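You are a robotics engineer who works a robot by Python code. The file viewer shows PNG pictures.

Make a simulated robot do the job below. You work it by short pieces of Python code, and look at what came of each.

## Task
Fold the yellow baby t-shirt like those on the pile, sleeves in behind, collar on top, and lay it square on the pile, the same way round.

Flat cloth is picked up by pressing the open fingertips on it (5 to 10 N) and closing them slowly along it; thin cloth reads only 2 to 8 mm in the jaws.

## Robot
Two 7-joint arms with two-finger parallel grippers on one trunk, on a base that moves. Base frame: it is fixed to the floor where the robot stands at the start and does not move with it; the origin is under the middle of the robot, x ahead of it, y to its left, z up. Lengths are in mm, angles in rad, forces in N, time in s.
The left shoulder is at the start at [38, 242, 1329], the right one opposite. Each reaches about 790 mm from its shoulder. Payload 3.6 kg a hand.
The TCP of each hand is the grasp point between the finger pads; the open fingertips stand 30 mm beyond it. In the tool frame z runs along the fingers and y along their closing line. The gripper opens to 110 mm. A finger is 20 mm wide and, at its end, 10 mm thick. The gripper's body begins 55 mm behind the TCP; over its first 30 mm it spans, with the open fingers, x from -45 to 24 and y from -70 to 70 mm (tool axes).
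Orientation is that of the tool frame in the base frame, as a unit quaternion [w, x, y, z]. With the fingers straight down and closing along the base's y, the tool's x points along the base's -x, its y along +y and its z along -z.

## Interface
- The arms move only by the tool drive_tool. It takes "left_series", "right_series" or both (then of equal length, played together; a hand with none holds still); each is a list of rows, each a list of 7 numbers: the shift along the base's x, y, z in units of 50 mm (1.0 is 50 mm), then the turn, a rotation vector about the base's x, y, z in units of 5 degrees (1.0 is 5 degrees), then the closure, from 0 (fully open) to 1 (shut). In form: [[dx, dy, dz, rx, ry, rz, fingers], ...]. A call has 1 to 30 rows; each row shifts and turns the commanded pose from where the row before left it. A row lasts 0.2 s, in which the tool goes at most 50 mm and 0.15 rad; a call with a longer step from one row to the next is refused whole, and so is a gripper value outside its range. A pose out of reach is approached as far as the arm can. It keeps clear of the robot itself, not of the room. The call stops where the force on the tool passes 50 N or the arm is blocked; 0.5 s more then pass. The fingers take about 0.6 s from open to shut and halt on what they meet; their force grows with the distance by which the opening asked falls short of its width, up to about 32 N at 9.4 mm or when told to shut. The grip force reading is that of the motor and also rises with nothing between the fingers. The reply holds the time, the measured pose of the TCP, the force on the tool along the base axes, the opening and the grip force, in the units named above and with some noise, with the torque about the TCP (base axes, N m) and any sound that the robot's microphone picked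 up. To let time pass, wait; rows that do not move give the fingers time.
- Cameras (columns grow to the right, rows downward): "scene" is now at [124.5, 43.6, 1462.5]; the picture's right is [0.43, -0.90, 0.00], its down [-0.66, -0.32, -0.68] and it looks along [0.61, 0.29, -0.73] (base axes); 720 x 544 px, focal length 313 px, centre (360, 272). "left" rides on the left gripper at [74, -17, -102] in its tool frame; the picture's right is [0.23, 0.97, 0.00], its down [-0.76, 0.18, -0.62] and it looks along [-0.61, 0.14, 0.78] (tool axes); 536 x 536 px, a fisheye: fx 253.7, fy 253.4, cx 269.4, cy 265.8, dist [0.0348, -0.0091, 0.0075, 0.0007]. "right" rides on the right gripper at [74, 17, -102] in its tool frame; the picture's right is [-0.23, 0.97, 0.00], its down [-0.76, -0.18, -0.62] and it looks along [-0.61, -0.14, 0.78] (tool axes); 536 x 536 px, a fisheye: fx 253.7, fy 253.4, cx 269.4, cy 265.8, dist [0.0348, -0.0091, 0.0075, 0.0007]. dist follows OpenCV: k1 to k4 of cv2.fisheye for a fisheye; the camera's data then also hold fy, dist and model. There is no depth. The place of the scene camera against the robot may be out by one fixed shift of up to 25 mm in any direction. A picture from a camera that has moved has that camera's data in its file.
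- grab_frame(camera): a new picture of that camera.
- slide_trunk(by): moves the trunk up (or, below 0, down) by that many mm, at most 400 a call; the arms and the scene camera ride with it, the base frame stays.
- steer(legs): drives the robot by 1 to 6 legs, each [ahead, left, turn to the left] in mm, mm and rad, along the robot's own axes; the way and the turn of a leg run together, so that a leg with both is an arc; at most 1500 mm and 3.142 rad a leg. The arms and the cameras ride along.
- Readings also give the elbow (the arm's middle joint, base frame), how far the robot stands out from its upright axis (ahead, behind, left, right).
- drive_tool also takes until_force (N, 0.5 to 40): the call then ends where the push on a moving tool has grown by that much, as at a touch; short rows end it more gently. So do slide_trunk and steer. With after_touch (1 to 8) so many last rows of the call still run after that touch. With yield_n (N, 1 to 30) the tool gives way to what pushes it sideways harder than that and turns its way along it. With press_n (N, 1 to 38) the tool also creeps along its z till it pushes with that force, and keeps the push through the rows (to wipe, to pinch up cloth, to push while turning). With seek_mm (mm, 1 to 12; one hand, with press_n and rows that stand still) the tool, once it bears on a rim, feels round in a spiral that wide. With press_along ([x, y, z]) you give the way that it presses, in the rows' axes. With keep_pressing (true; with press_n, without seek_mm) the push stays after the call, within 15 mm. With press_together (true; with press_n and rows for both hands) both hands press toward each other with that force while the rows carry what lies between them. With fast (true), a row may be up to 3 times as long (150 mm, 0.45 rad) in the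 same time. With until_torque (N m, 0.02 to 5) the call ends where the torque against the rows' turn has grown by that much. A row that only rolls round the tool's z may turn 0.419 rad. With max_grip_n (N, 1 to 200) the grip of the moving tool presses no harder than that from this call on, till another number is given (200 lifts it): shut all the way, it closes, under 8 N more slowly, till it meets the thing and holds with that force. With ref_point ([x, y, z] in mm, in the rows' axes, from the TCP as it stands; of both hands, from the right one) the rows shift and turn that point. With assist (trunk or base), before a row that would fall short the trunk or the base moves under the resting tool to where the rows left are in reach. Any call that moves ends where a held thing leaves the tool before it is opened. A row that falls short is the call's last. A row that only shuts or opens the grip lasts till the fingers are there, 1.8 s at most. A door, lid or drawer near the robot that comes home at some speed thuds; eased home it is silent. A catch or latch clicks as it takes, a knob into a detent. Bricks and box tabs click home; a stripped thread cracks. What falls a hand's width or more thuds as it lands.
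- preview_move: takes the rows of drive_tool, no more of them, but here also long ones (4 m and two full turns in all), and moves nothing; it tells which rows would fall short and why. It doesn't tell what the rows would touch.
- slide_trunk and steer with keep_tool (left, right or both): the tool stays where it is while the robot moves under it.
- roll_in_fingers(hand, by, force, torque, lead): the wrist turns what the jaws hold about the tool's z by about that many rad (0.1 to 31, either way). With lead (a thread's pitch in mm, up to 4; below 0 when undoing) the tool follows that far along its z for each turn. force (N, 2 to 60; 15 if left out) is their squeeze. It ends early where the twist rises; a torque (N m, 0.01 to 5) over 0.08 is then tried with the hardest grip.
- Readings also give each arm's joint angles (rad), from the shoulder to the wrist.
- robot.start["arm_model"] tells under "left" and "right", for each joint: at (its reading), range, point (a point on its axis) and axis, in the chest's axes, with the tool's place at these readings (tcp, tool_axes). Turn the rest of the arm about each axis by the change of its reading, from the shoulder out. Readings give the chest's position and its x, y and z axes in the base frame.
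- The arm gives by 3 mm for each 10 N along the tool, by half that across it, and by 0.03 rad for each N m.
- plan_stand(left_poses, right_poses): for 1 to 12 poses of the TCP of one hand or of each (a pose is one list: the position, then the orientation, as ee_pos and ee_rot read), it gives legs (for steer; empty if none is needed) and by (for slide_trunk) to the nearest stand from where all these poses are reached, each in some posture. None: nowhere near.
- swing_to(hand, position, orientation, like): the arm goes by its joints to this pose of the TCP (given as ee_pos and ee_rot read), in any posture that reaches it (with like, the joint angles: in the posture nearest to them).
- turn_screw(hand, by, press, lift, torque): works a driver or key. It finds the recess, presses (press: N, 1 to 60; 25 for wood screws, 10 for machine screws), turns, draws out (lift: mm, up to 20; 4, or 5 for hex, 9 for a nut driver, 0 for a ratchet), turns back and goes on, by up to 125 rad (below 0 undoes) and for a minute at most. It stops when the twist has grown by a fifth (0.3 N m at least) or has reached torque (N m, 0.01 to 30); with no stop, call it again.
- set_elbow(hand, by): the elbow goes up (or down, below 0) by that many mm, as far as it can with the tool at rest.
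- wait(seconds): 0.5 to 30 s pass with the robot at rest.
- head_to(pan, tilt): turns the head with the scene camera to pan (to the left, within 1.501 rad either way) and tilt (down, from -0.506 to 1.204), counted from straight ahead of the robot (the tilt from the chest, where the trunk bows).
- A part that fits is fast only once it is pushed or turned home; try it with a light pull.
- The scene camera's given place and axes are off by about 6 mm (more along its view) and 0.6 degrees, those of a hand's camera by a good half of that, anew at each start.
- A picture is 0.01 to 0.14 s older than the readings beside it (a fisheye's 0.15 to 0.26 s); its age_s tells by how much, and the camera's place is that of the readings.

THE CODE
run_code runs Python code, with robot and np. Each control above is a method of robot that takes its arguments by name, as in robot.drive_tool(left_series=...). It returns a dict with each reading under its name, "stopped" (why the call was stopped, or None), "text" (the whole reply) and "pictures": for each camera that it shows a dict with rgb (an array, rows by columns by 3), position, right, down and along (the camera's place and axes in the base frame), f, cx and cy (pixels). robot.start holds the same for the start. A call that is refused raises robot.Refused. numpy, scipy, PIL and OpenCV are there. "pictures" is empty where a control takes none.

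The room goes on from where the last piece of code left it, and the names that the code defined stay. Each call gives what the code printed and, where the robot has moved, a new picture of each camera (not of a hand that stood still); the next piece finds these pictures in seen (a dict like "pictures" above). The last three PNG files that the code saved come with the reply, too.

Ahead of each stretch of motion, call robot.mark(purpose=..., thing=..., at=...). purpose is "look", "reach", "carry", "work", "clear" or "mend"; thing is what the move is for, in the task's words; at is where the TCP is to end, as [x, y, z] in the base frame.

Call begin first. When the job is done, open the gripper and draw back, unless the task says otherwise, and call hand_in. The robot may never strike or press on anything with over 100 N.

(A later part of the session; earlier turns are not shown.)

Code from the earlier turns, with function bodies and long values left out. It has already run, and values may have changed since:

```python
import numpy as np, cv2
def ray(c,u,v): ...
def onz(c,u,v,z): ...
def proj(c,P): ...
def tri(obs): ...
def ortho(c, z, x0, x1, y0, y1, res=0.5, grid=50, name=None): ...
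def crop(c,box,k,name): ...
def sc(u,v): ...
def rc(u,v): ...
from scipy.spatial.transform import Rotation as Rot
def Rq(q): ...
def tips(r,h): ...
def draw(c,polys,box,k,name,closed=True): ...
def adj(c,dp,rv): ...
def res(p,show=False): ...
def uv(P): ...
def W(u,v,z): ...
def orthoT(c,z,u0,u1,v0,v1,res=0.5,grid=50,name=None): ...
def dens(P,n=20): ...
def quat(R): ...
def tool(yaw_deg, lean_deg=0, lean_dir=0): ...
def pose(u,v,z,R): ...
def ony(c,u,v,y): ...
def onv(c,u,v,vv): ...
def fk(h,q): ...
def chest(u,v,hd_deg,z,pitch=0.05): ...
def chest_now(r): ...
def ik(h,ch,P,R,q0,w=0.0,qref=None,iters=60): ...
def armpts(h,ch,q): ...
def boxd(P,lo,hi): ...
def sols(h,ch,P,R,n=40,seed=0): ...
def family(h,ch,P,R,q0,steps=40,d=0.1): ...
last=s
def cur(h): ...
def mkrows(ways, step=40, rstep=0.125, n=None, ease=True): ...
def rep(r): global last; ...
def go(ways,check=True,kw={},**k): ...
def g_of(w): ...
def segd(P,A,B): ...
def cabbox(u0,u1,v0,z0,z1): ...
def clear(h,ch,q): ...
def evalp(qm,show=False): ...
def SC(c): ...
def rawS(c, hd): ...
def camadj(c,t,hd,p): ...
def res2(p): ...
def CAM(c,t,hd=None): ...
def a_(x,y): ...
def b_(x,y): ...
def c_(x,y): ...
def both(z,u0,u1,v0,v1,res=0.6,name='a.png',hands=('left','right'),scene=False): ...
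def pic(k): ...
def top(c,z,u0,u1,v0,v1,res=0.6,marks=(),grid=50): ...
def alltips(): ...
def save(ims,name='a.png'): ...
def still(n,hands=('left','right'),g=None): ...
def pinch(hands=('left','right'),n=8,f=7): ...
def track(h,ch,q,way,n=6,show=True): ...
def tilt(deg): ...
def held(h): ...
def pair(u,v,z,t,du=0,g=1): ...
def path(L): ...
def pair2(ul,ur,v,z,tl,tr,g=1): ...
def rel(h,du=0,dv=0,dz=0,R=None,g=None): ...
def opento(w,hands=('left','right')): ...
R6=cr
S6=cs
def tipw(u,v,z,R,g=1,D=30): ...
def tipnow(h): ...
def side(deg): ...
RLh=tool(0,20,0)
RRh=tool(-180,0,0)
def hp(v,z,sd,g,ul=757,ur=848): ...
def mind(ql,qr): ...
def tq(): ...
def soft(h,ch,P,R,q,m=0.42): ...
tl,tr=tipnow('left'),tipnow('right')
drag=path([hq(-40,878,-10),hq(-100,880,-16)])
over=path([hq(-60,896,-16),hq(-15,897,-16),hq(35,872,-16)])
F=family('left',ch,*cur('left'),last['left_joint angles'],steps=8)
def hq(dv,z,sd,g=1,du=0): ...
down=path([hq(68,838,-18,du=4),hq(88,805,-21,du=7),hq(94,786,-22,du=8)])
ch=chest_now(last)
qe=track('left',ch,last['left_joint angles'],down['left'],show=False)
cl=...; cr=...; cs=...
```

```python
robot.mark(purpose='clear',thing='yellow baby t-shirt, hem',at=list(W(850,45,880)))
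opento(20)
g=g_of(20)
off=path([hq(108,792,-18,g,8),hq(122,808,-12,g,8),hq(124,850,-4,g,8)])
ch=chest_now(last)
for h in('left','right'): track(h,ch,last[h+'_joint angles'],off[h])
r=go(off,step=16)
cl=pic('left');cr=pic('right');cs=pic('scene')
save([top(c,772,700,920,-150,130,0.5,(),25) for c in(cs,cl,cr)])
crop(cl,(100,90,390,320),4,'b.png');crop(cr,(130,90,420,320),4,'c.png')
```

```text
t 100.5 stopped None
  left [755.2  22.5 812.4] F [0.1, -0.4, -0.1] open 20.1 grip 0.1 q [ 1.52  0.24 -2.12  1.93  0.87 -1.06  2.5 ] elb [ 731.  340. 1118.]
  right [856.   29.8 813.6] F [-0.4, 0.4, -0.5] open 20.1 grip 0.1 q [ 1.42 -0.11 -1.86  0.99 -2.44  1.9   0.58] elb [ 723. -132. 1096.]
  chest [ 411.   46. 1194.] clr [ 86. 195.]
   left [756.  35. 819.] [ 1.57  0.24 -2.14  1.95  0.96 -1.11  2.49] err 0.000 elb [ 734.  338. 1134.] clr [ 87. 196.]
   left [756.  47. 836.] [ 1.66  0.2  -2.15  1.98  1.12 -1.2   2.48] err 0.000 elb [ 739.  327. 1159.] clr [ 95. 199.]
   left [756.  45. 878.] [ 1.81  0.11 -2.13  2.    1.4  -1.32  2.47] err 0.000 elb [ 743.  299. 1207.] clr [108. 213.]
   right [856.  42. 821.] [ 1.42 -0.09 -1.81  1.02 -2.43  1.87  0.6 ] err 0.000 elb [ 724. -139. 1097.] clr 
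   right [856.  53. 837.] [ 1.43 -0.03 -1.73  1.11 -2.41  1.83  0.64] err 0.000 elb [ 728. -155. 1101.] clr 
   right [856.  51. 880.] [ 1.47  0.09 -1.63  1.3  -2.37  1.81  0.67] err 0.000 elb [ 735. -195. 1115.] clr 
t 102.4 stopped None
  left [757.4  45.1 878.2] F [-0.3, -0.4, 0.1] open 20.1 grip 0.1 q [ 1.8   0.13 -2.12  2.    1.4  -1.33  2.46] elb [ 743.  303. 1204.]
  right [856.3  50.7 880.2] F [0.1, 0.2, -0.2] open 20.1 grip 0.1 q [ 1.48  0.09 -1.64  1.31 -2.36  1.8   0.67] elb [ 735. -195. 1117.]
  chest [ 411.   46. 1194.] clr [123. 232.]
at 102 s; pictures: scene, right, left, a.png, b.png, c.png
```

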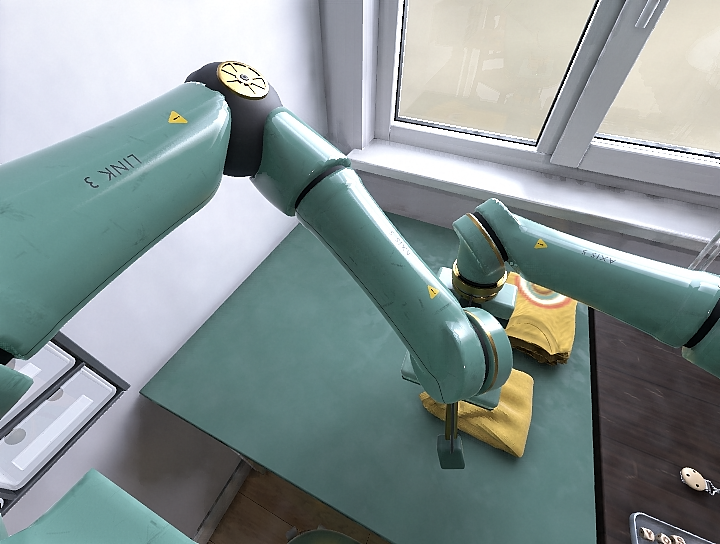

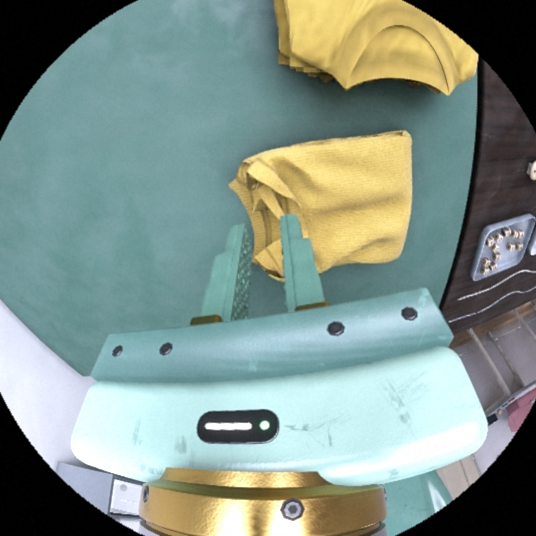

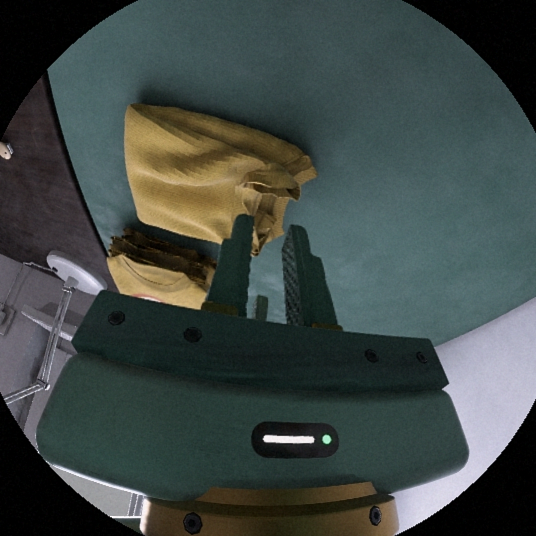

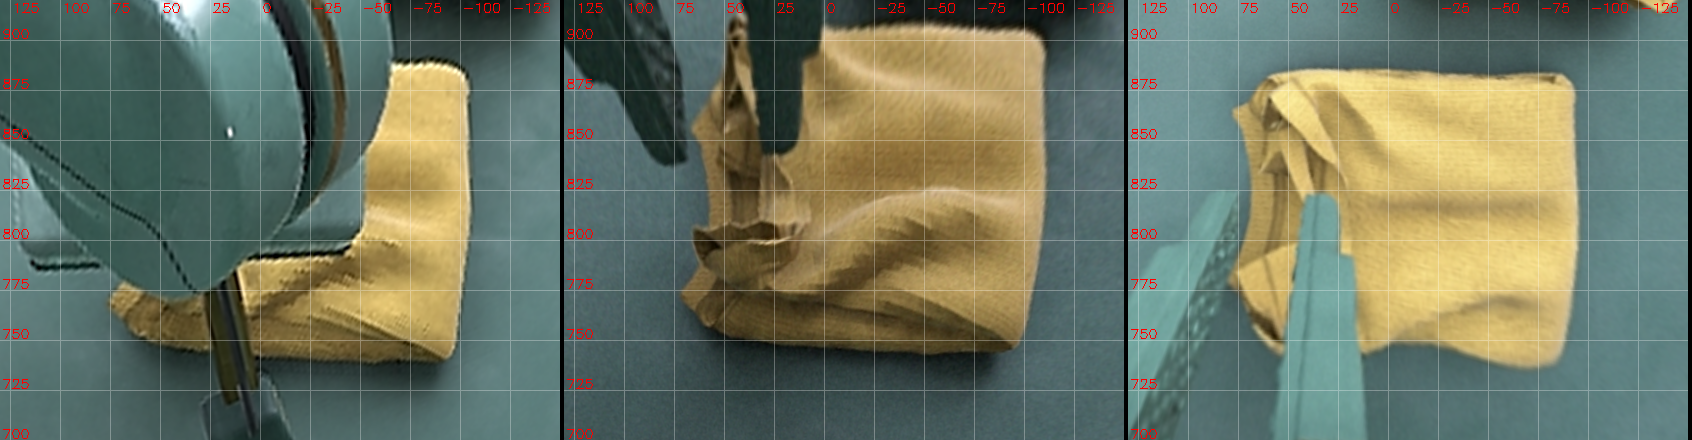

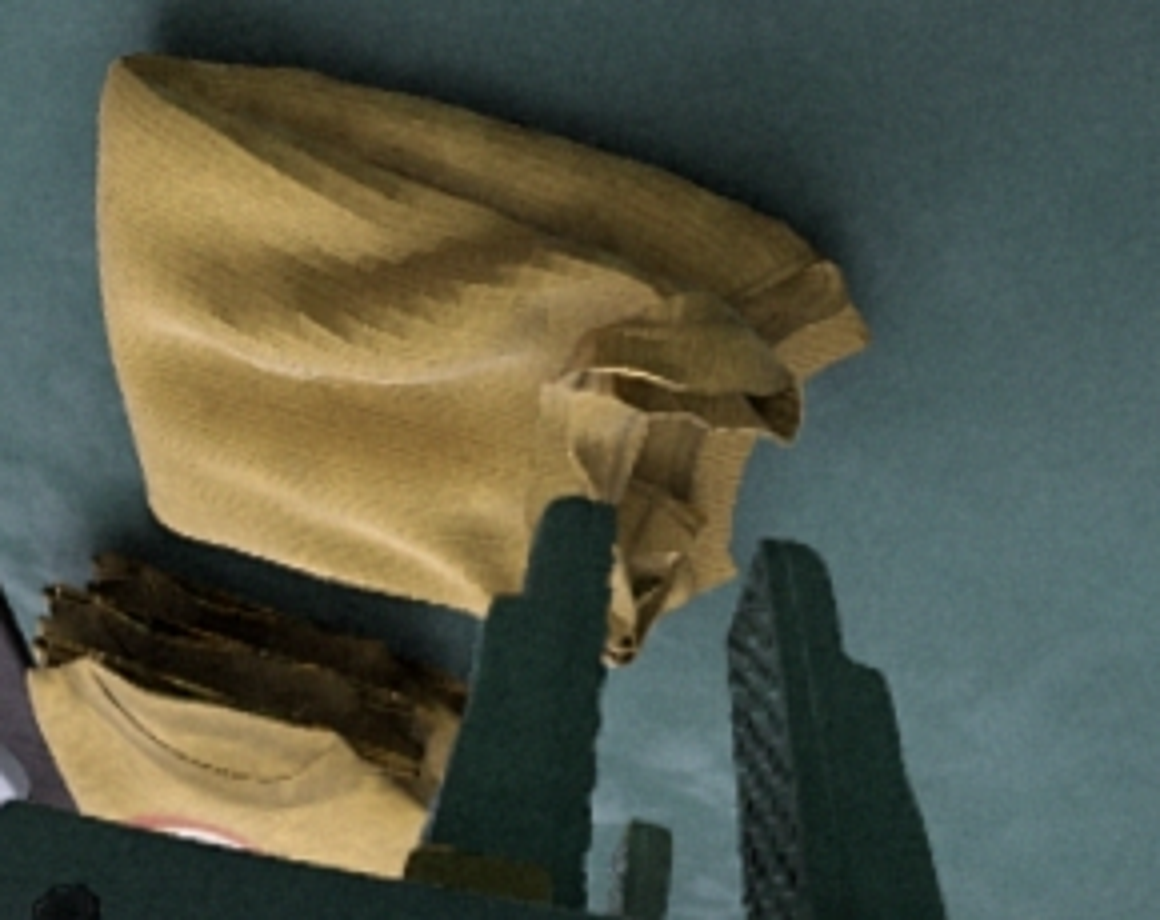

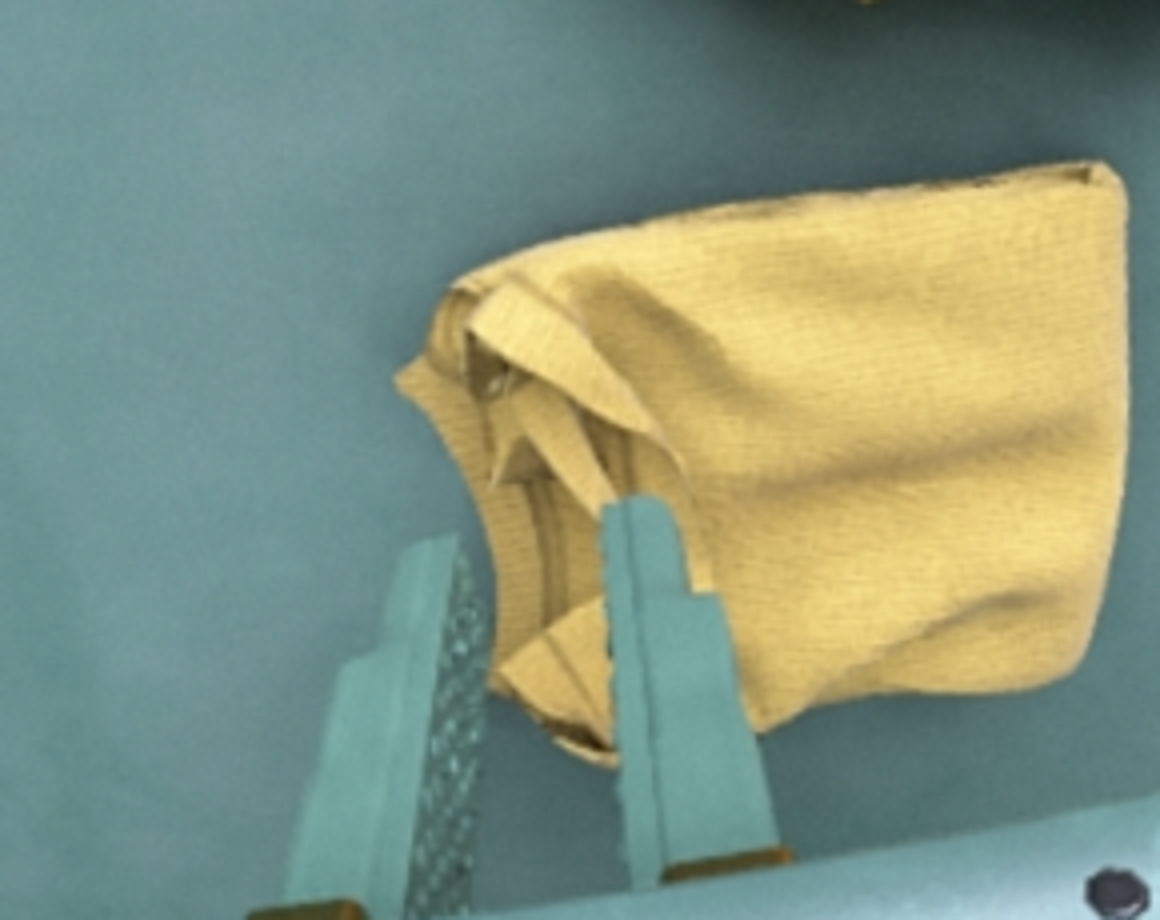

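```python
R7=cr
save([top(c,809,880,1130,-190,30,0.45,(),25) for c in(R6,R7,S6)])
def chz(z):
    p=np.radians(2.9+0.0389*(1329-z));R=Rot.from_euler('z',0.224)*Rot.from_euler('y',p)
    return W(360.5+360*np.sin(p),46,z),R.as_matrix()
print(uv(chz(1194)[0]))
def lower(h,q,z0,z1,P,R):
    for z in np.linspace(z0,z1,6)[1:]: q,e=ik(h,chz(z),P,R,q)
    return q
for park in[(W(800,150,930),tool(-30,20,30)),(W(860,190,900),tool(-50,25,50)),(W(880,200,930),tool(-60,35,40))]:
    q=track('left',ch,last['left_joint angles'],[park])
    for z in(1124,1094,1044):
        q2=lower('left',q,1194,z,*park);print('     ',z,q2,armpts('left',chz(z),q2)[3].round(),np.round(clear('left',chz(z),q2)))
for z in(1194,1124,1094,1044):
    for t in(-8,-15,-22,-30):
        best=None
        for u in range(1040,1140,5):
            R=tilt(t)*tool(-276);q,e=ik('right',chz(z),tipw(u,-91,828,R)[0],R,[1.3,0.1,-1.5,0.6,-2.4,1.5,2.0])
            if e<2e-3 and q[3]>0.2: best=(u,q)
        print(z,t,best)
```

```text
[ 411.54   46.   1194.  ]
   left [800. 150. 930.] [ 2.02  0.3  -2.19  2.03  1.71 -1.41  1.65] err 0.000 elb [ 726.  359. 1267.] clr [124. 176.]
      1124 [ 2.24  0.35 -2.1   2.13  1.92 -1.49  1.63] [ 722.  371. 1246.] [ 81. 164.]
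      1094 [ 2.33  0.37 -2.07  2.15  2.02 -1.52  1.62] [ 717.  376. 1236.] [ 65. 159.]
      1044 [ 2.49  0.4  -2.    2.17  2.19 -1.58  1.58] [ 707.  384. 1215.] [ 47. 151.]
   left [860. 190. 900.] [ 1.93  0.28 -2.25  1.76  1.76 -1.47  1.09] err 0.000 elb [ 733.  352. 1240.] clr [124. 183.]
      1124 [ 2.15  0.33 -2.2   1.9   1.92 -1.56  1.11] [ 734.  366. 1220.] [ 78. 169.]
      1094 [ 2.24  0.34 -2.17  1.94  2.   -1.6   1.11] [ 731.  371. 1210.] [ 64. 164.]
      1044 [ 2.4   0.37 -2.13  1.98  2.14 -1.66  1.09] [ 725.  378. 1192.] [ 52. 157.]
   left [880. 200. 930.] [ 2.01  0.26 -2.29  1.83  1.63 -1.52  1.06] err 0.000 elb [ 729.  349. 1263.] clr [125. 186.]
      1124 [ 2.23  0.32 -2.23  1.95  1.8  -1.6   1.05] [ 726.  363. 1242.] [ 82. 172.]
      1094 [ 2.32  0.33 -2.2   1.99  1.88 -1.63  1.03] [ 722.  369. 1231.] [ 67. 166.]
      1044 [ 2.48  0.37 -2.15  2.02  2.02 -1.69  0.99] [ 713.  377. 1211.] [ 51. 158.]
1194 -8 None
1194 -15 (1060, array([ 1.42,  0.  , -1.39,  0.37, -2.32,  1.32,  1.71]))
1194 -22 (1085, array([ 1.41, -0.04, -1.35,  0.29, -2.34,  1.15,  1.75]))
1194 -30 (1105, array([ 1.37,  0.03, -1.37,  0.43, -2.42,  1.02,  1.93]))
1124 -8 (1065, array([ 1.61,  0.01, -1.44,  0.38, -2.28,  1.61,  1.58]))
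1124 -15 (1090, array([ 1.59,  0.02, -1.41,  0.4 , -2.31,  1.47,  1.66]))
1124 -22 (1115, array([ 1.58,  0.  , -1.38,  0.38, -2.33,  1.31,  1.72]))
1124 -30 (1135, array([ 1.54,  0.07, -1.38,  0.52, -2.41,  1.17,  1.89]))
1094 -8 (1075, array([ 1.68,  0.01, -1.45,  0.39, -2.28,  1.67,  1.55]))
1094 -15 (1100, array([ 1.66,  0.02, -1.41,  0.42, -2.31,  1.53,  1.63]))
1094 -22 (1125, array([ 1.64,  0.02, -1.38,  0.41, -2.34,  1.38,  1.7 ]))
1094 -30 (1135, array([ 1.6 ,  0.15, -1.39,  0.7 , -2.46,  1.28,  1.94]))
1044 -8 (1090, array([ 1.81, -0.02, -1.47,  0.32, -2.27,  1.77,  1.47]))
1044 -15 (1115, array([ 1.79,  0.01, -1.42,  0.38, -2.3 ,  1.62,  1.57]))
1044 -22 (1135, array([ 1.76,  0.07, -1.39,  0.52, -2.36,  1.5 ,  1.71]))
1044 -30 (1135, array([ 1.71,  0.23, -1.4 ,  0.88, -2.47,  1.42,  1.96]))
at 102 s; pictures: a.png
```

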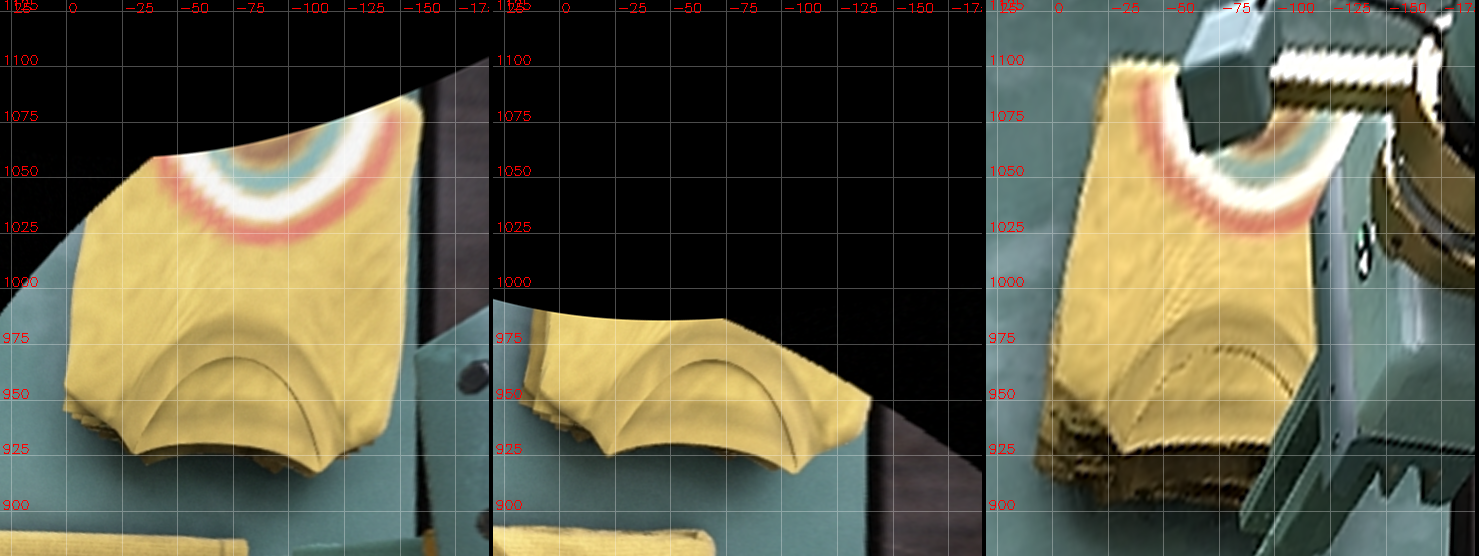

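```python
RRc=side(7)*tool(-181.5)
wl=[(W(770,95,905),tool(-12,20,15),g_of(20)),(W(800,160,935),tool(-30,20,30),g_of(20))]
wr=[tipw(830,-40,835,side(3)*RRh,g_of(34)),tipw(813,-86,800,RRc,g_of(34))]
robot.mark(purpose='reach',thing='folded yellow baby t-shirt, closed end',at=list(W(813,-89,790)))
r=go({'left':wl,'right':wr},step=28)
cl=pic('left');cr=pic('right');cs=pic('scene')
save([top(c,770,700,920,-150,130,0.5,alltips(),25) for c in(cs,cr)])
crop(cs,(400,330,560,470),7,'b.png');crop(cr,(60,120,370,330),4,'c.png')
```

```text
t 104.6 stopped None
  left [799.2 160.3 935.6] F [-0.4, -0.5, 0.2] open 20.1 grip 0.0 q [ 2.04  0.34 -2.19  2.06  1.71 -1.41  1.63] elb [ 721.  371. 1271.]
  right [812.4 -89.8 829.9] F [-0.2, 0.3, 0.1] open 34.0 grip 0.1 q [ 1.27  0.65 -1.55  1.77 -2.37  1.54  0.73] elb [ 672. -360. 1078.]
  chest [ 411.   46. 1194.] clr [125. 164.]
at 105 s; pictures: scene, right, left, a.png, b.png, c.png
```

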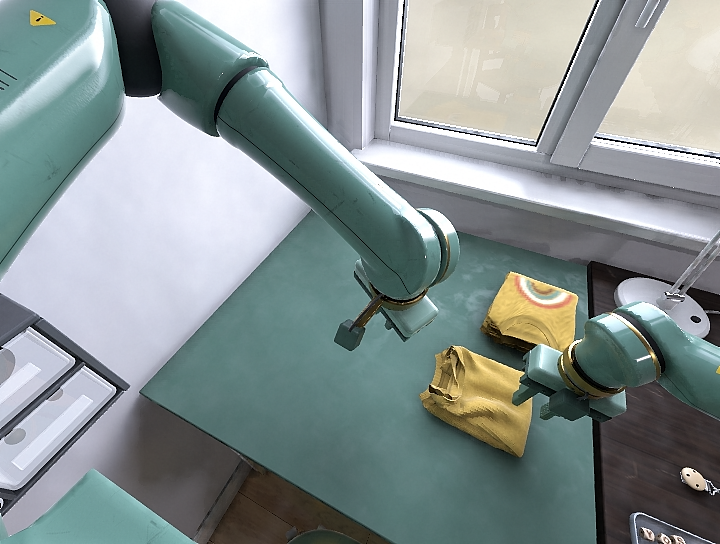

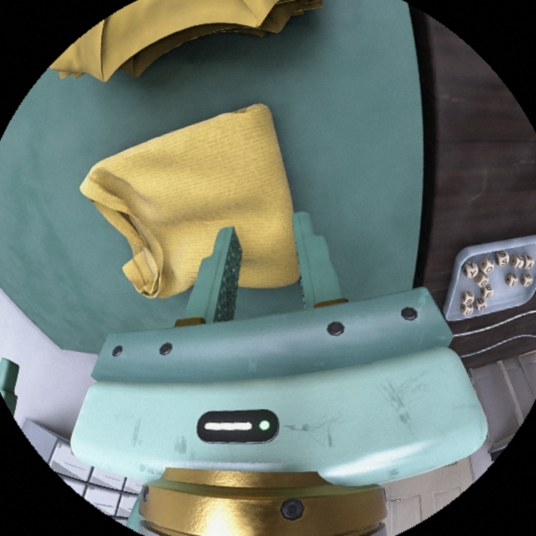

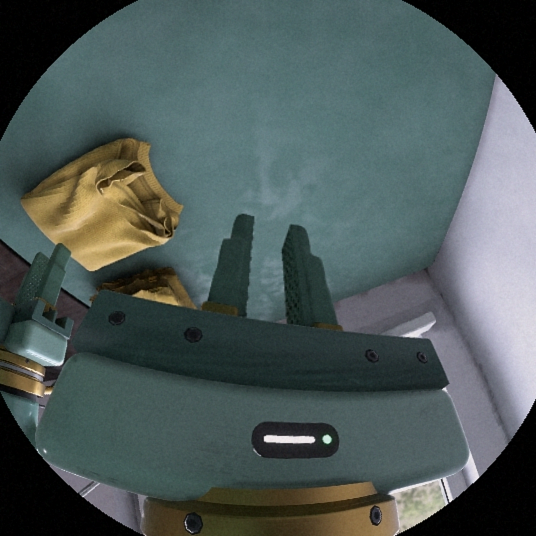

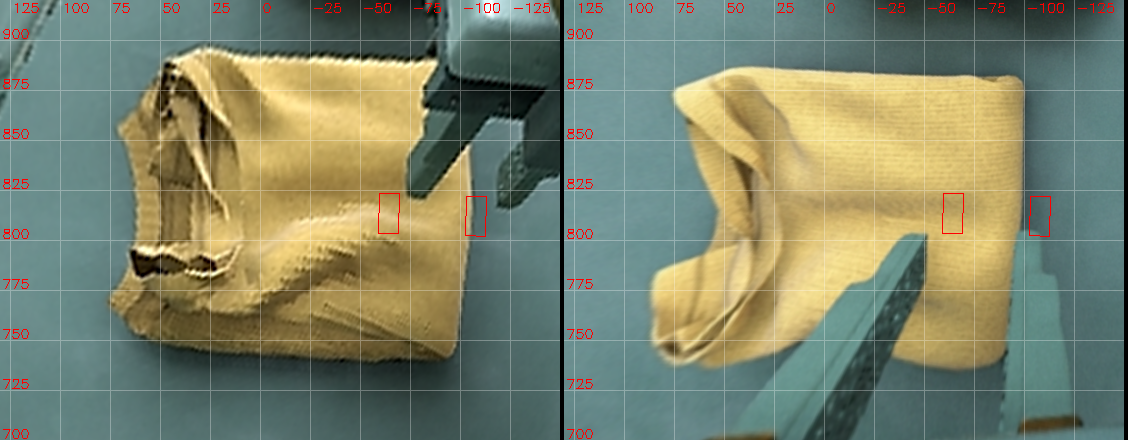

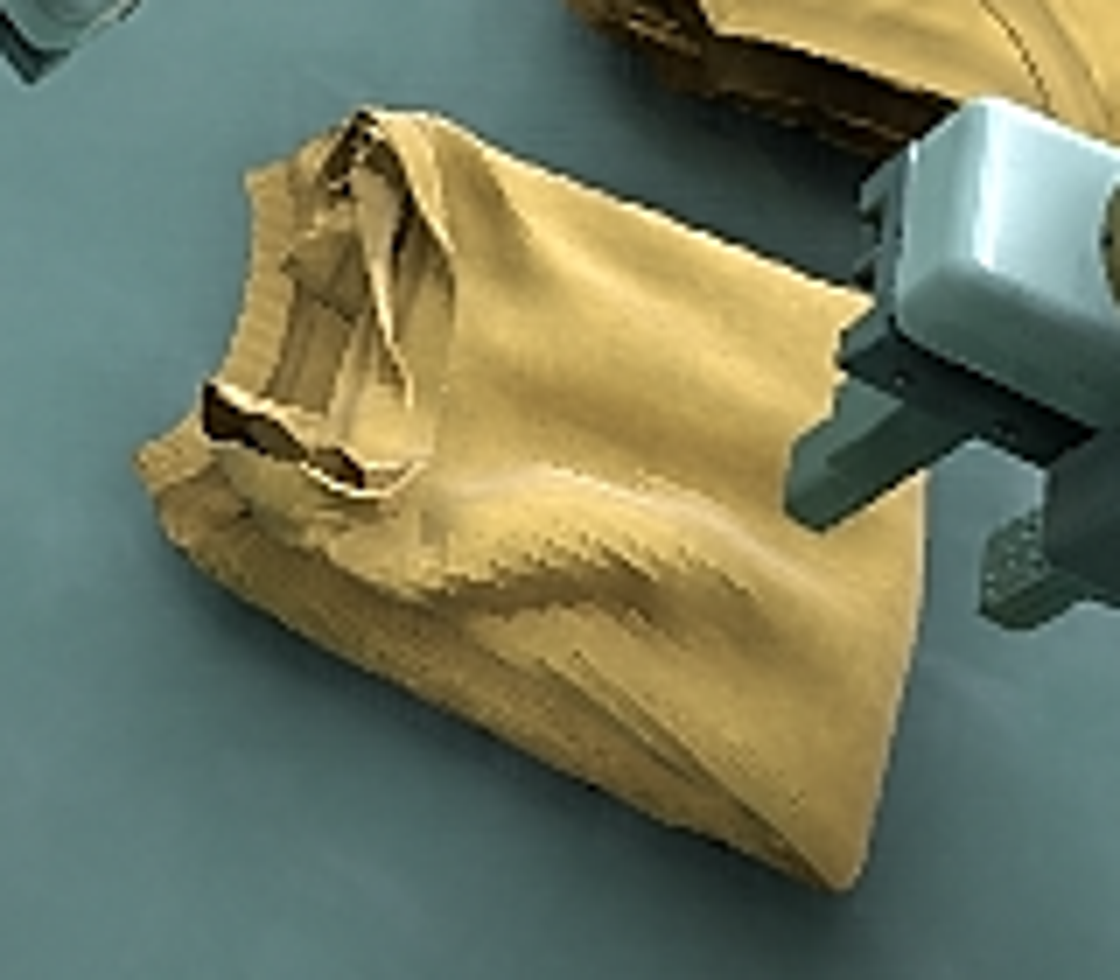

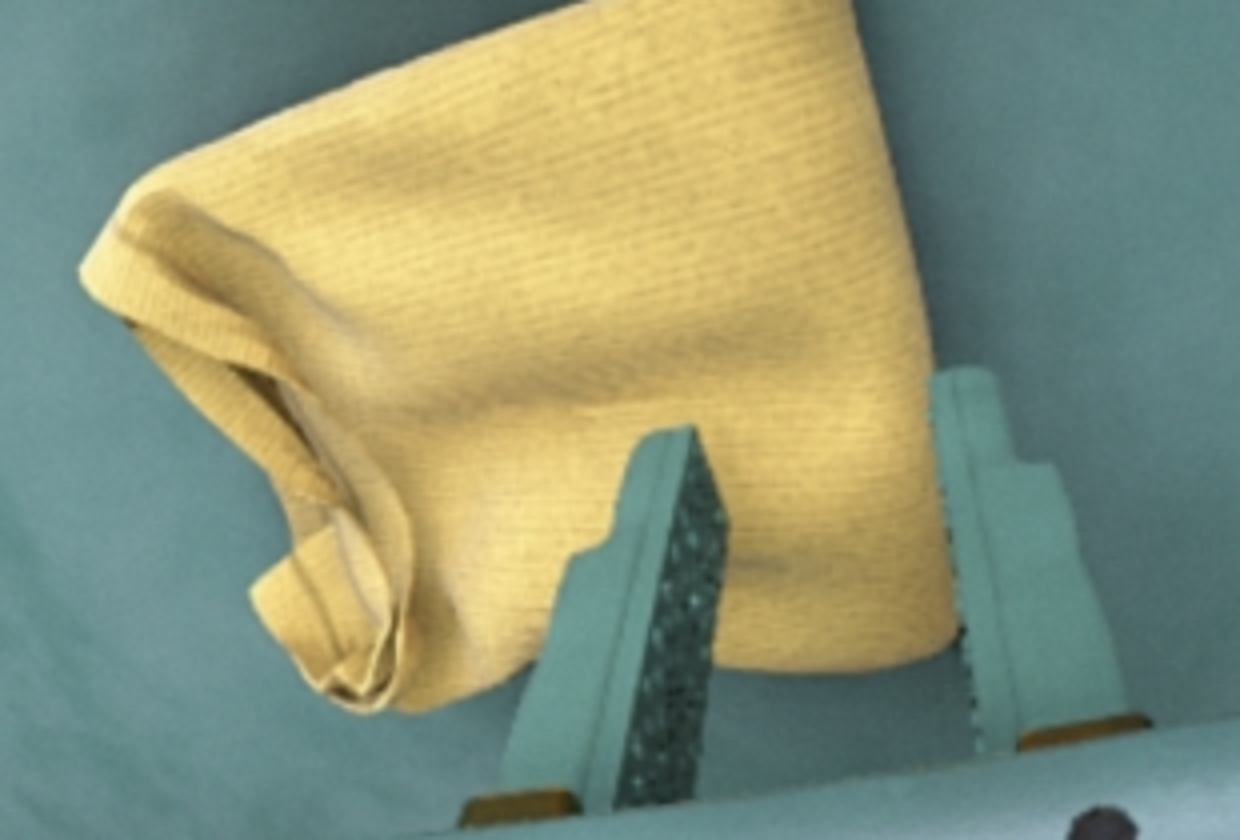

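```python
def a_(x,y): return (cs,400+x/7-.5,330+y/7-.5)
def b_(x,y): return (cr,60+x/4-.5,120+y/4-.5)
for n,o in dict(nearseam=[a_(208,383),b_(250,595)],nearloop=[a_(355,497),b_(360,712)],farloop=[a_(365,110),b_(80,268)],midfront=[a_(455,275),b_(275,370)],midback=[a_(410,400),b_(335,500)]).items():
    P,e=tri(o);print(n,uv(P).round(),e)
crop(cl,(10,120,210,290),6,'a.png')
RW=side(-14)*tool(-90)
wipe=[tipw(822,60,850,side(-10)*tool(-70,5,0),g_of(56)),tipw(822,0,815,RW,g_of(56)),tipw(822,-5,782,RW,g_of(56)),tipw(822,40,774,RW,g_of(56)),tipw(822,80,768,side(-8)*tool(-90),g_of(56)),tipw(822,110,850,tool(-80),g_of(56))]
track('left',ch,last['left_joint angles'],wipe)
```

```text
nearseam [790.  66. 783.] [array([-0.3, -1. ]), array([1.7, 0.4])]
nearloop [769.  29. 804.] [array([-1. , -2.1]), array([3.8, 1. ])]
farloop [877.  48. 791.] [array([-0. , -0.3]), array([0.7, 0.3])]
midfront [842.  16. 787.] [array([-0.2, -0.7]), array([1.6, 0.5])]
midback [809.  21. 784.] [array([-1. , -2.4]), array([4.7, 1.4])]
   left [819.  65. 879.] [ 1.71  0.3  -1.98  1.72  1.75 -1.15  0.56] err 0.000 elb [ 736.  355. 1181.] clr [103. 162.]
   left [822.   7. 844.] [ 1.56  0.15 -1.9   1.47  1.82 -1.13  0.07] err 0.000 elb [ 738.  309. 1135.] clr [100. 187.]
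   left [822.   2. 811.] [ 1.49  0.12 -1.92  1.38  1.77 -1.09  0.03] err 0.000 elb [ 733.  298. 1112.] clr [ 98. 228.]
   left [822.  47. 803.] [ 1.49  0.24 -1.93  1.48  1.73 -1.06 -0.01] err 0.000 elb [ 729.  337. 1112.] clr [ 84. 198.]
   left [822.  84. 798.] [ 1.52  0.28 -1.99  1.51  1.74 -1.13  0.03] err 0.000 elb [ 729.  349. 1121.] clr [ 83. 186.]
   left [822. 110. 880.] [ 1.76  0.31 -2.02  1.67  1.95 -1.33  0.33] err 0.000 elb [ 736.  358. 1193.] clr [ 87. 177.]
at 105 s; pictures: a.png
```

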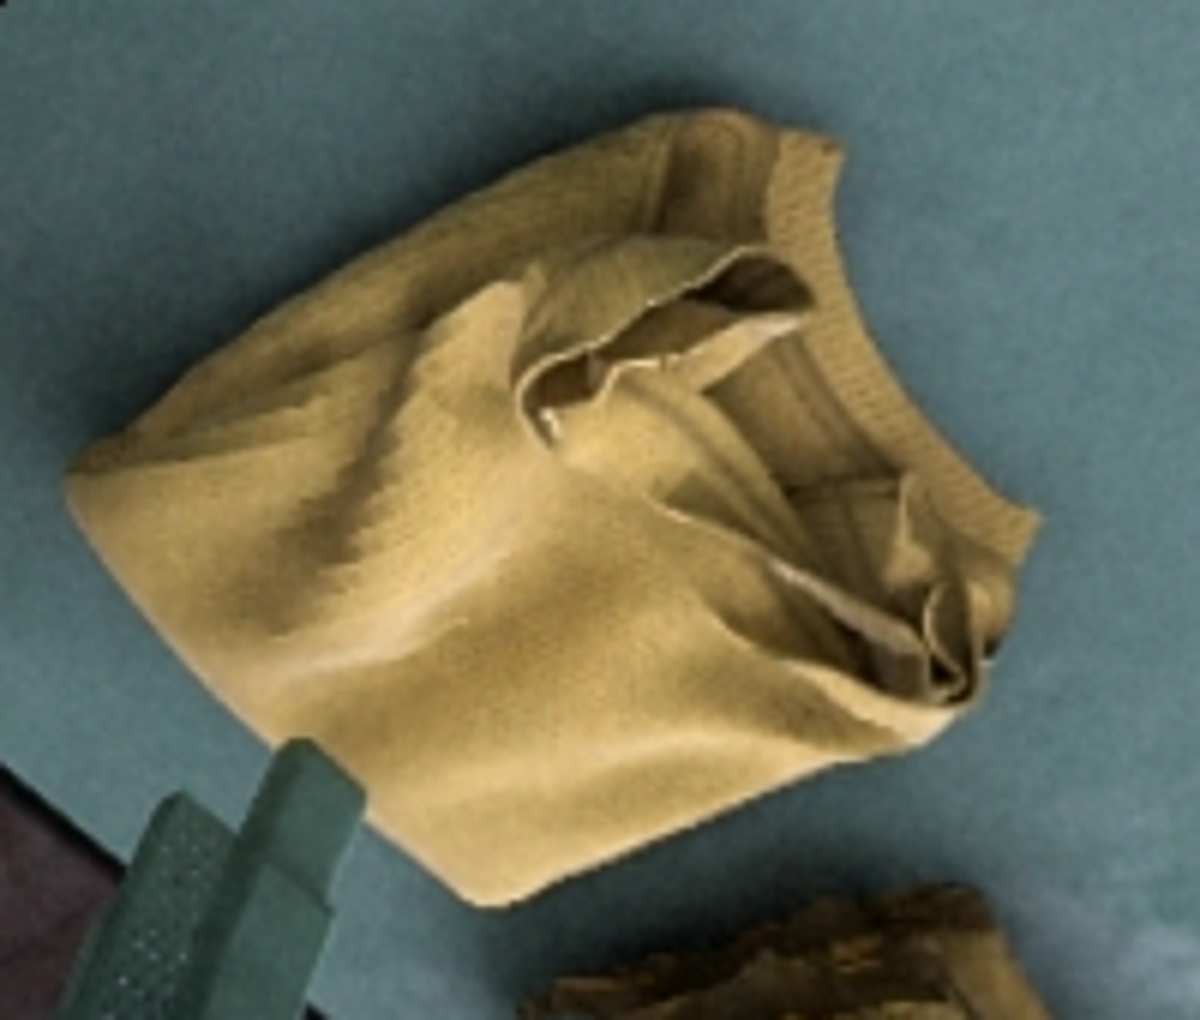

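```python
RW=side(-20)*tool(-90)
wl=[tipw(815,75,860,side(-8)*tool(-62,8,10),g_of(50)),tipw(817,12,822,side(-19)*tool(-90),g_of(66))]
wr=[tipw(811,-90,785,RRc,g_of(34)),tipw(811,-90,763,RRc,g_of(34))]
robot.mark(purpose='mend',thing='yellow baby t-shirt, smooth the curled hem',at=list(W(815,78,798)))
r=go({'left':wl,'right':wr},step=32)
if r:
    r=rep(robot.drive_tool(**still(6,('right',)),press_n=7,press_along=[0,0,-1],keep_pressing=True));tq()
    cl=pic('left');cr=pic('right')
    crop(cl,(130,130,420,330),4,'a.png');crop(cr,(60,120,370,330),4,'b.png')
```

```text
t 107.5 stopped None
  left [816.9  21.2 849.7] F [0.4, -0.1, -0.4] open 64.9 grip 0.1 q [ 1.54  0.26 -1.87  1.57  1.76 -1.06  0.04] elb [ 732.  342. 1131.]
  right [811.4 -93.9 792.6] F [0.0, 0.4, 0.6] open 34.0 grip 0.1 q [ 1.2   0.63 -1.56  1.69 -2.38  1.45  0.7 ] elb [ 666. -356. 1060.]
  chest [ 411.   46. 1194.] clr [ 88. 193.]
t 108.9 stopped None
  left [816.7  21.5 849.9] F [0.6, -0.2, -0.5] open 64.9 grip 0.1 q [ 1.54  0.26 -1.87  1.57  1.76 -1.05  0.04] elb [ 732.  342. 1131.]
  right [811.1 -93.7 788. ] F [-0.4, -0.4, 6.6] open 34.0 grip 0.0 q [ 1.19  0.63 -1.56  1.68 -2.38  1.44  0.7 ] elb [ 664. -355. 1057.]
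  chest [ 411.   46. 1194.] clr [ 88. 193.]
left tip [816.8  11.6 821.6] torque uv [-0.01  0.06 -0.03] F [ 0.5 -0.3 -0.5]
right tip [811.1 -89.7 758.3] torque uv [ 0.1  -0.03 -0.01] F [-0.5 -0.3  6.6]
at 109 s; pictures: scene, right, left, a.png, b.png
```

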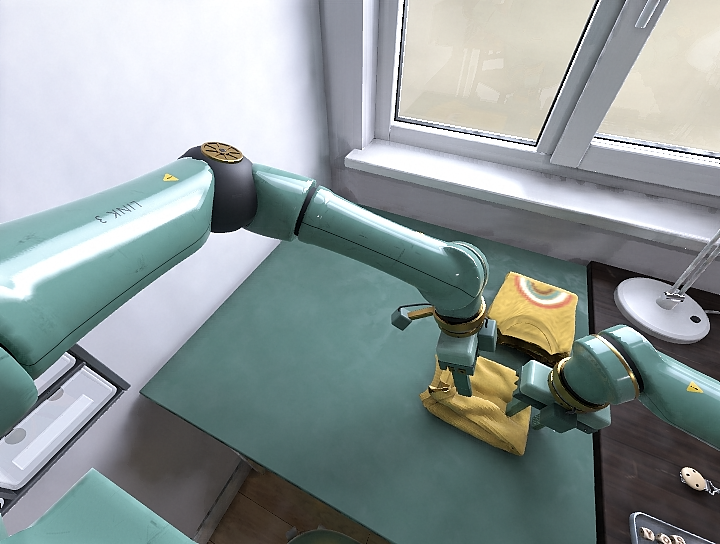

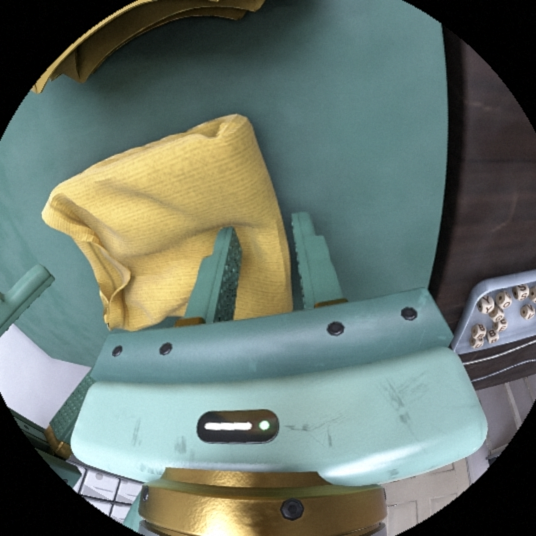

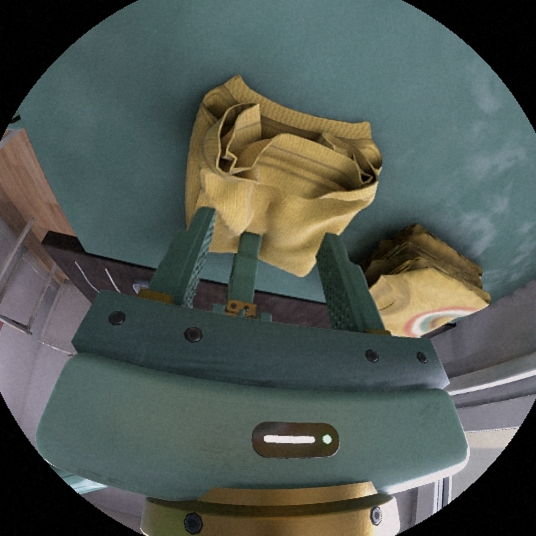

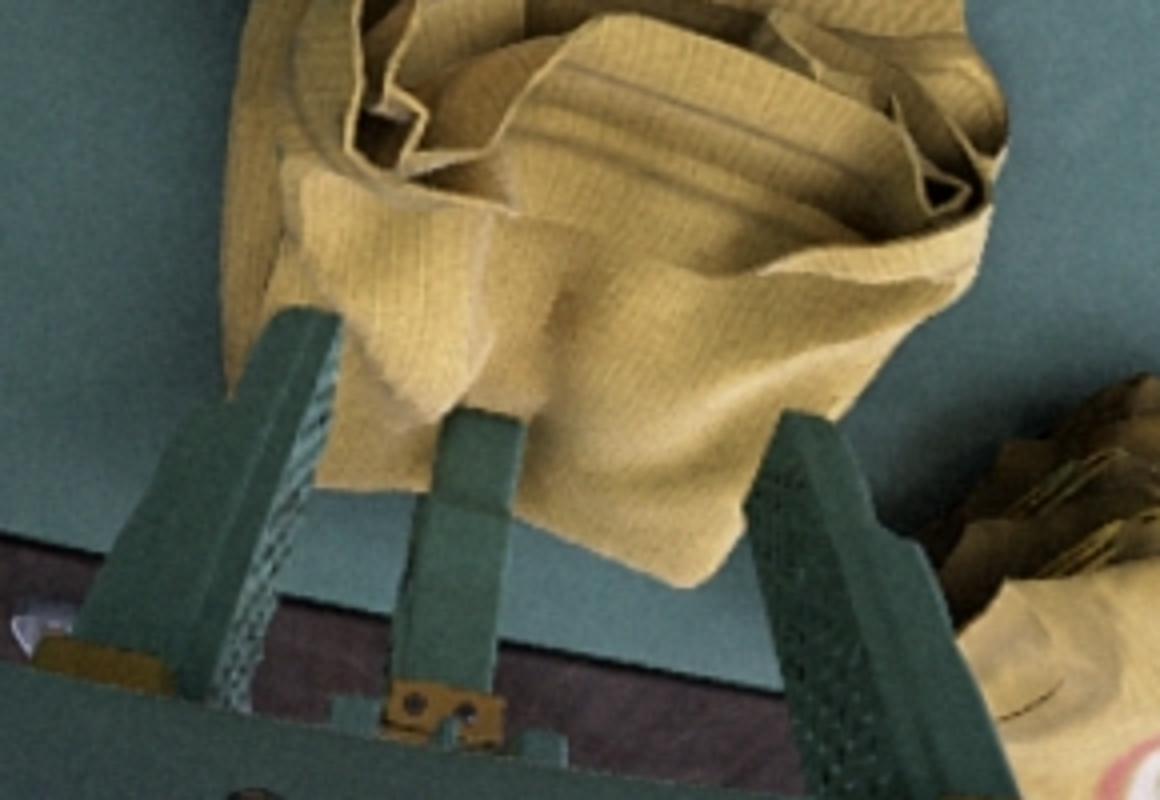

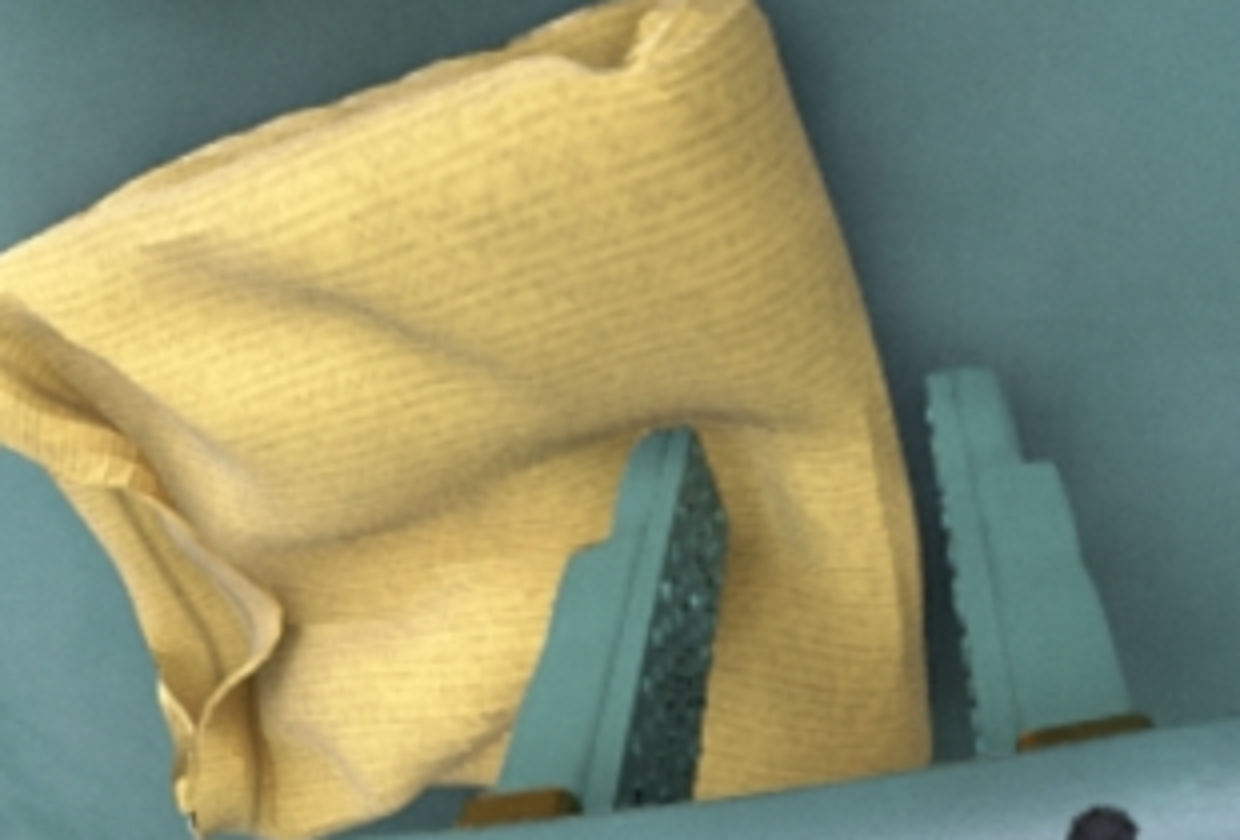

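```python
cs=pic('scene')
save([top(c,785,700,920,-110,110,0.4,alltips(),25) for c in(cs,cl,cr)])
for v0,sd in[(-5,-20),(-12,-24),(-18,-28)]:
    w={'left':[tipw(817,v0,800,side(sd)*tool(-90),g_of(66)),tipw(817,v0,774,side(sd)*tool(-90),g_of(66))]}
    print(v0,sd,robot.preview_move(**mkrows(w,step=15))['text'][:200]);track('left',ch,last['left_joint angles'],w['left'])
```

```text
-5 -20 every row is in reach
   left [817.   5. 828.] [ 1.49  0.21 -1.87  1.49  1.73 -1.02  0.01] err 0.000 elb [ 731.  325. 1113.] clr [ 88. 195.]
   left [817.   5. 802.] [ 1.43  0.19 -1.88  1.43  1.7  -0.99 -0.03] err 0.000 elb [ 727.  320. 1097.] clr [ 86. 211.]
-12 -24 every row is in reach
   left [817.   0. 827.] [ 1.45  0.23 -1.84  1.5   1.71 -0.96 -0.04] err 0.000 elb [ 728.  333. 1104.] clr [ 83. 194.]
   left [817.   0. 801.] [ 1.4   0.21 -1.85  1.43  1.68 -0.93 -0.09] err 0.000 elb [ 723.  327. 1088.] clr [ 80. 203.]
-18 -28 every row is in reach
   left [817.  -4. 826.] [ 1.42  0.26 -1.82  1.5   1.7  -0.9  -0.1 ] err 0.000 elb [ 724.  340. 1095.] clr [ 76. 193.]
   left [817.  -4. 800.] [ 1.36  0.24 -1.82  1.44  1.67 -0.87 -0.15] err 0.000 elb [ 719.  334. 1079.] clr [ 74. 196.]
at 109 s; pictures: scene, a.png
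```

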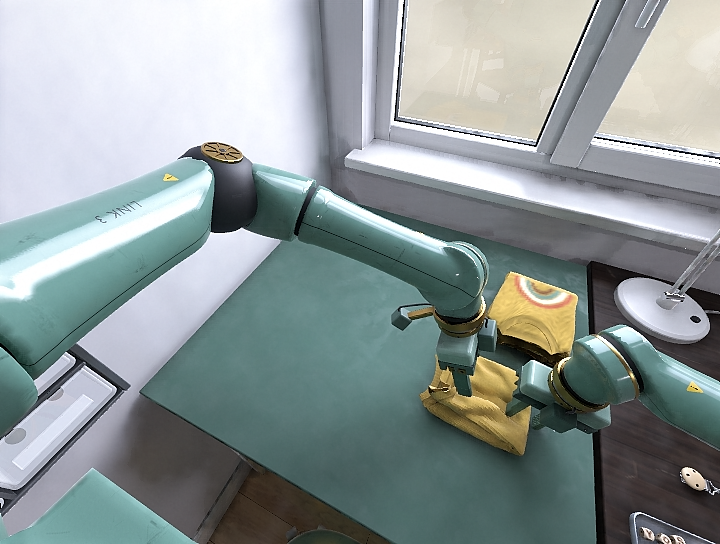

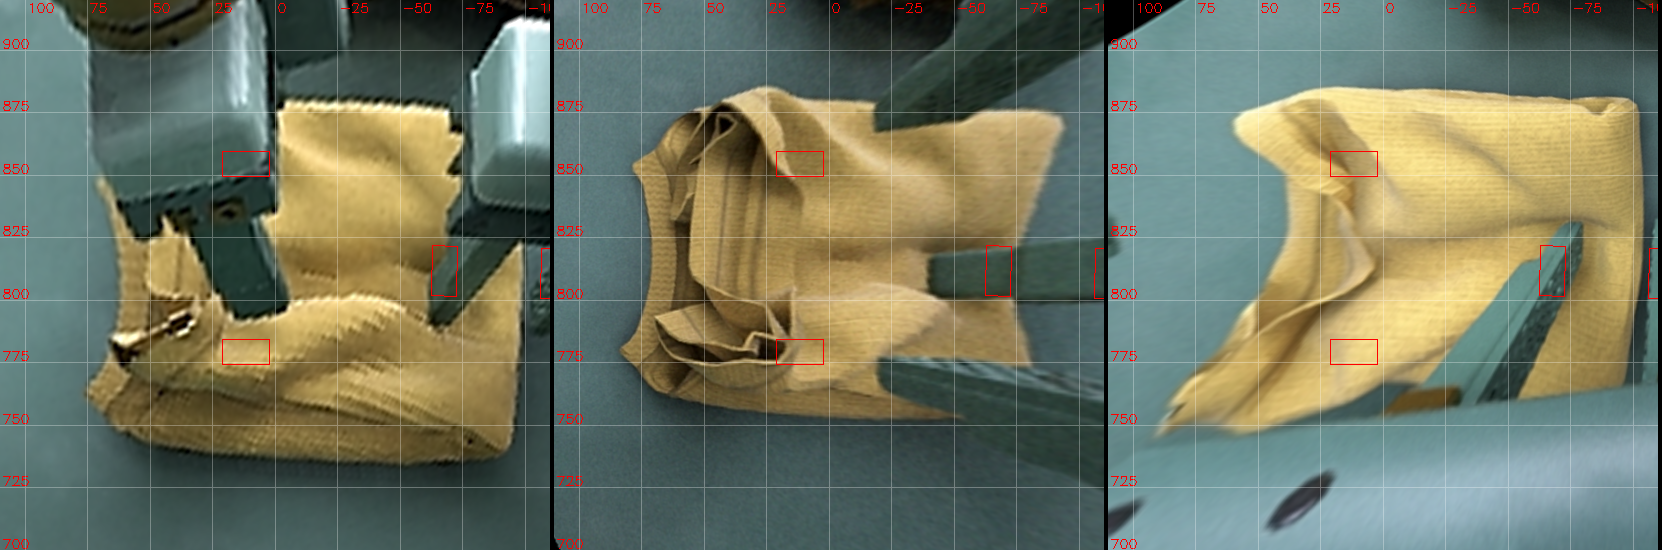

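```python
T9=tool(-90)
w={'left':[tipw(817,-5,800,side(-20)*T9,g_of(66)),tipw(817,-5,775,side(-20)*T9,g_of(66)),tipw(816,20,772,side(-15)*T9,g_of(72)),tipw(815,50,770,side(-9)*T9,g_of(84)),tipw(814,80,769,side(-3)*T9,g_of(92)),tipw(814,100,800,side(2)*T9,g_of(92))]}
track('left',ch,last['left_joint angles'],w['left'])
r=go(w,step=12)
cl=pic('left');cr=pic('right');cs=pic('scene')
crop(cs,(400,330,560,470),7,'a.png');crop(cr,(20,100,330,340),4,'b.png');crop(cl,(130,170,420,370),4,'c.png')
```

```text
left [817.   5. 828.] [ 1.49  0.21 -1.87  1.49  1.73 -1.02  0.01] err 0.000 elb [ 731.  325. 1113.] clr [ 88. 195.]
   left [817.   5. 803.] [ 1.43  0.19 -1.88  1.43  1.7  -0.99 -0.03] err 0.000 elb [ 727.  320. 1097.] clr [ 86. 211.]
   left [816.  28. 801.] [ 1.47  0.2  -1.92  1.46  1.71 -1.05  0.02] err 0.000 elb [ 730.  325. 1107.] clr [ 86. 210.]
   left [815.  55. 800.] [ 1.51  0.22 -1.97  1.49  1.74 -1.13  0.07] err 0.000 elb [ 732.  329. 1118.] clr [ 87. 206.]
   left [814.  82. 799.] [ 1.55  0.22 -2.02  1.51  1.76 -1.21  0.12] err 0.000 elb [ 734.  332. 1128.] clr [ 90. 203.]
   left [814.  99. 830.] [ 1.64  0.23 -2.04  1.58  1.85 -1.32  0.18] err 0.000 elb [ 738.  336. 1157.] clr [ 93. 199.]
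t 112.9 stopped None
  left [813.9  99.5 830.8] F [0.0, -0.1, -0.1] open 91.8 grip 0.0 q [ 1.65  0.23 -2.05  1.58  1.85 -1.32  0.19] elb [ 738.  336. 1158.]
  right [811.1 -93.7 788. ] F [0.0, -0.2, 6.6] open 34.0 grip 0.4 q [ 1.19  0.63 -1.56  1.68 -2.38  1.44  0.7 ] elb [ 664. -355. 1057.]
  chest [ 411.   46. 1194.] clr [101. 199.]
at 113 s; pictures: scene, left, a.png, b.png, c.png
```

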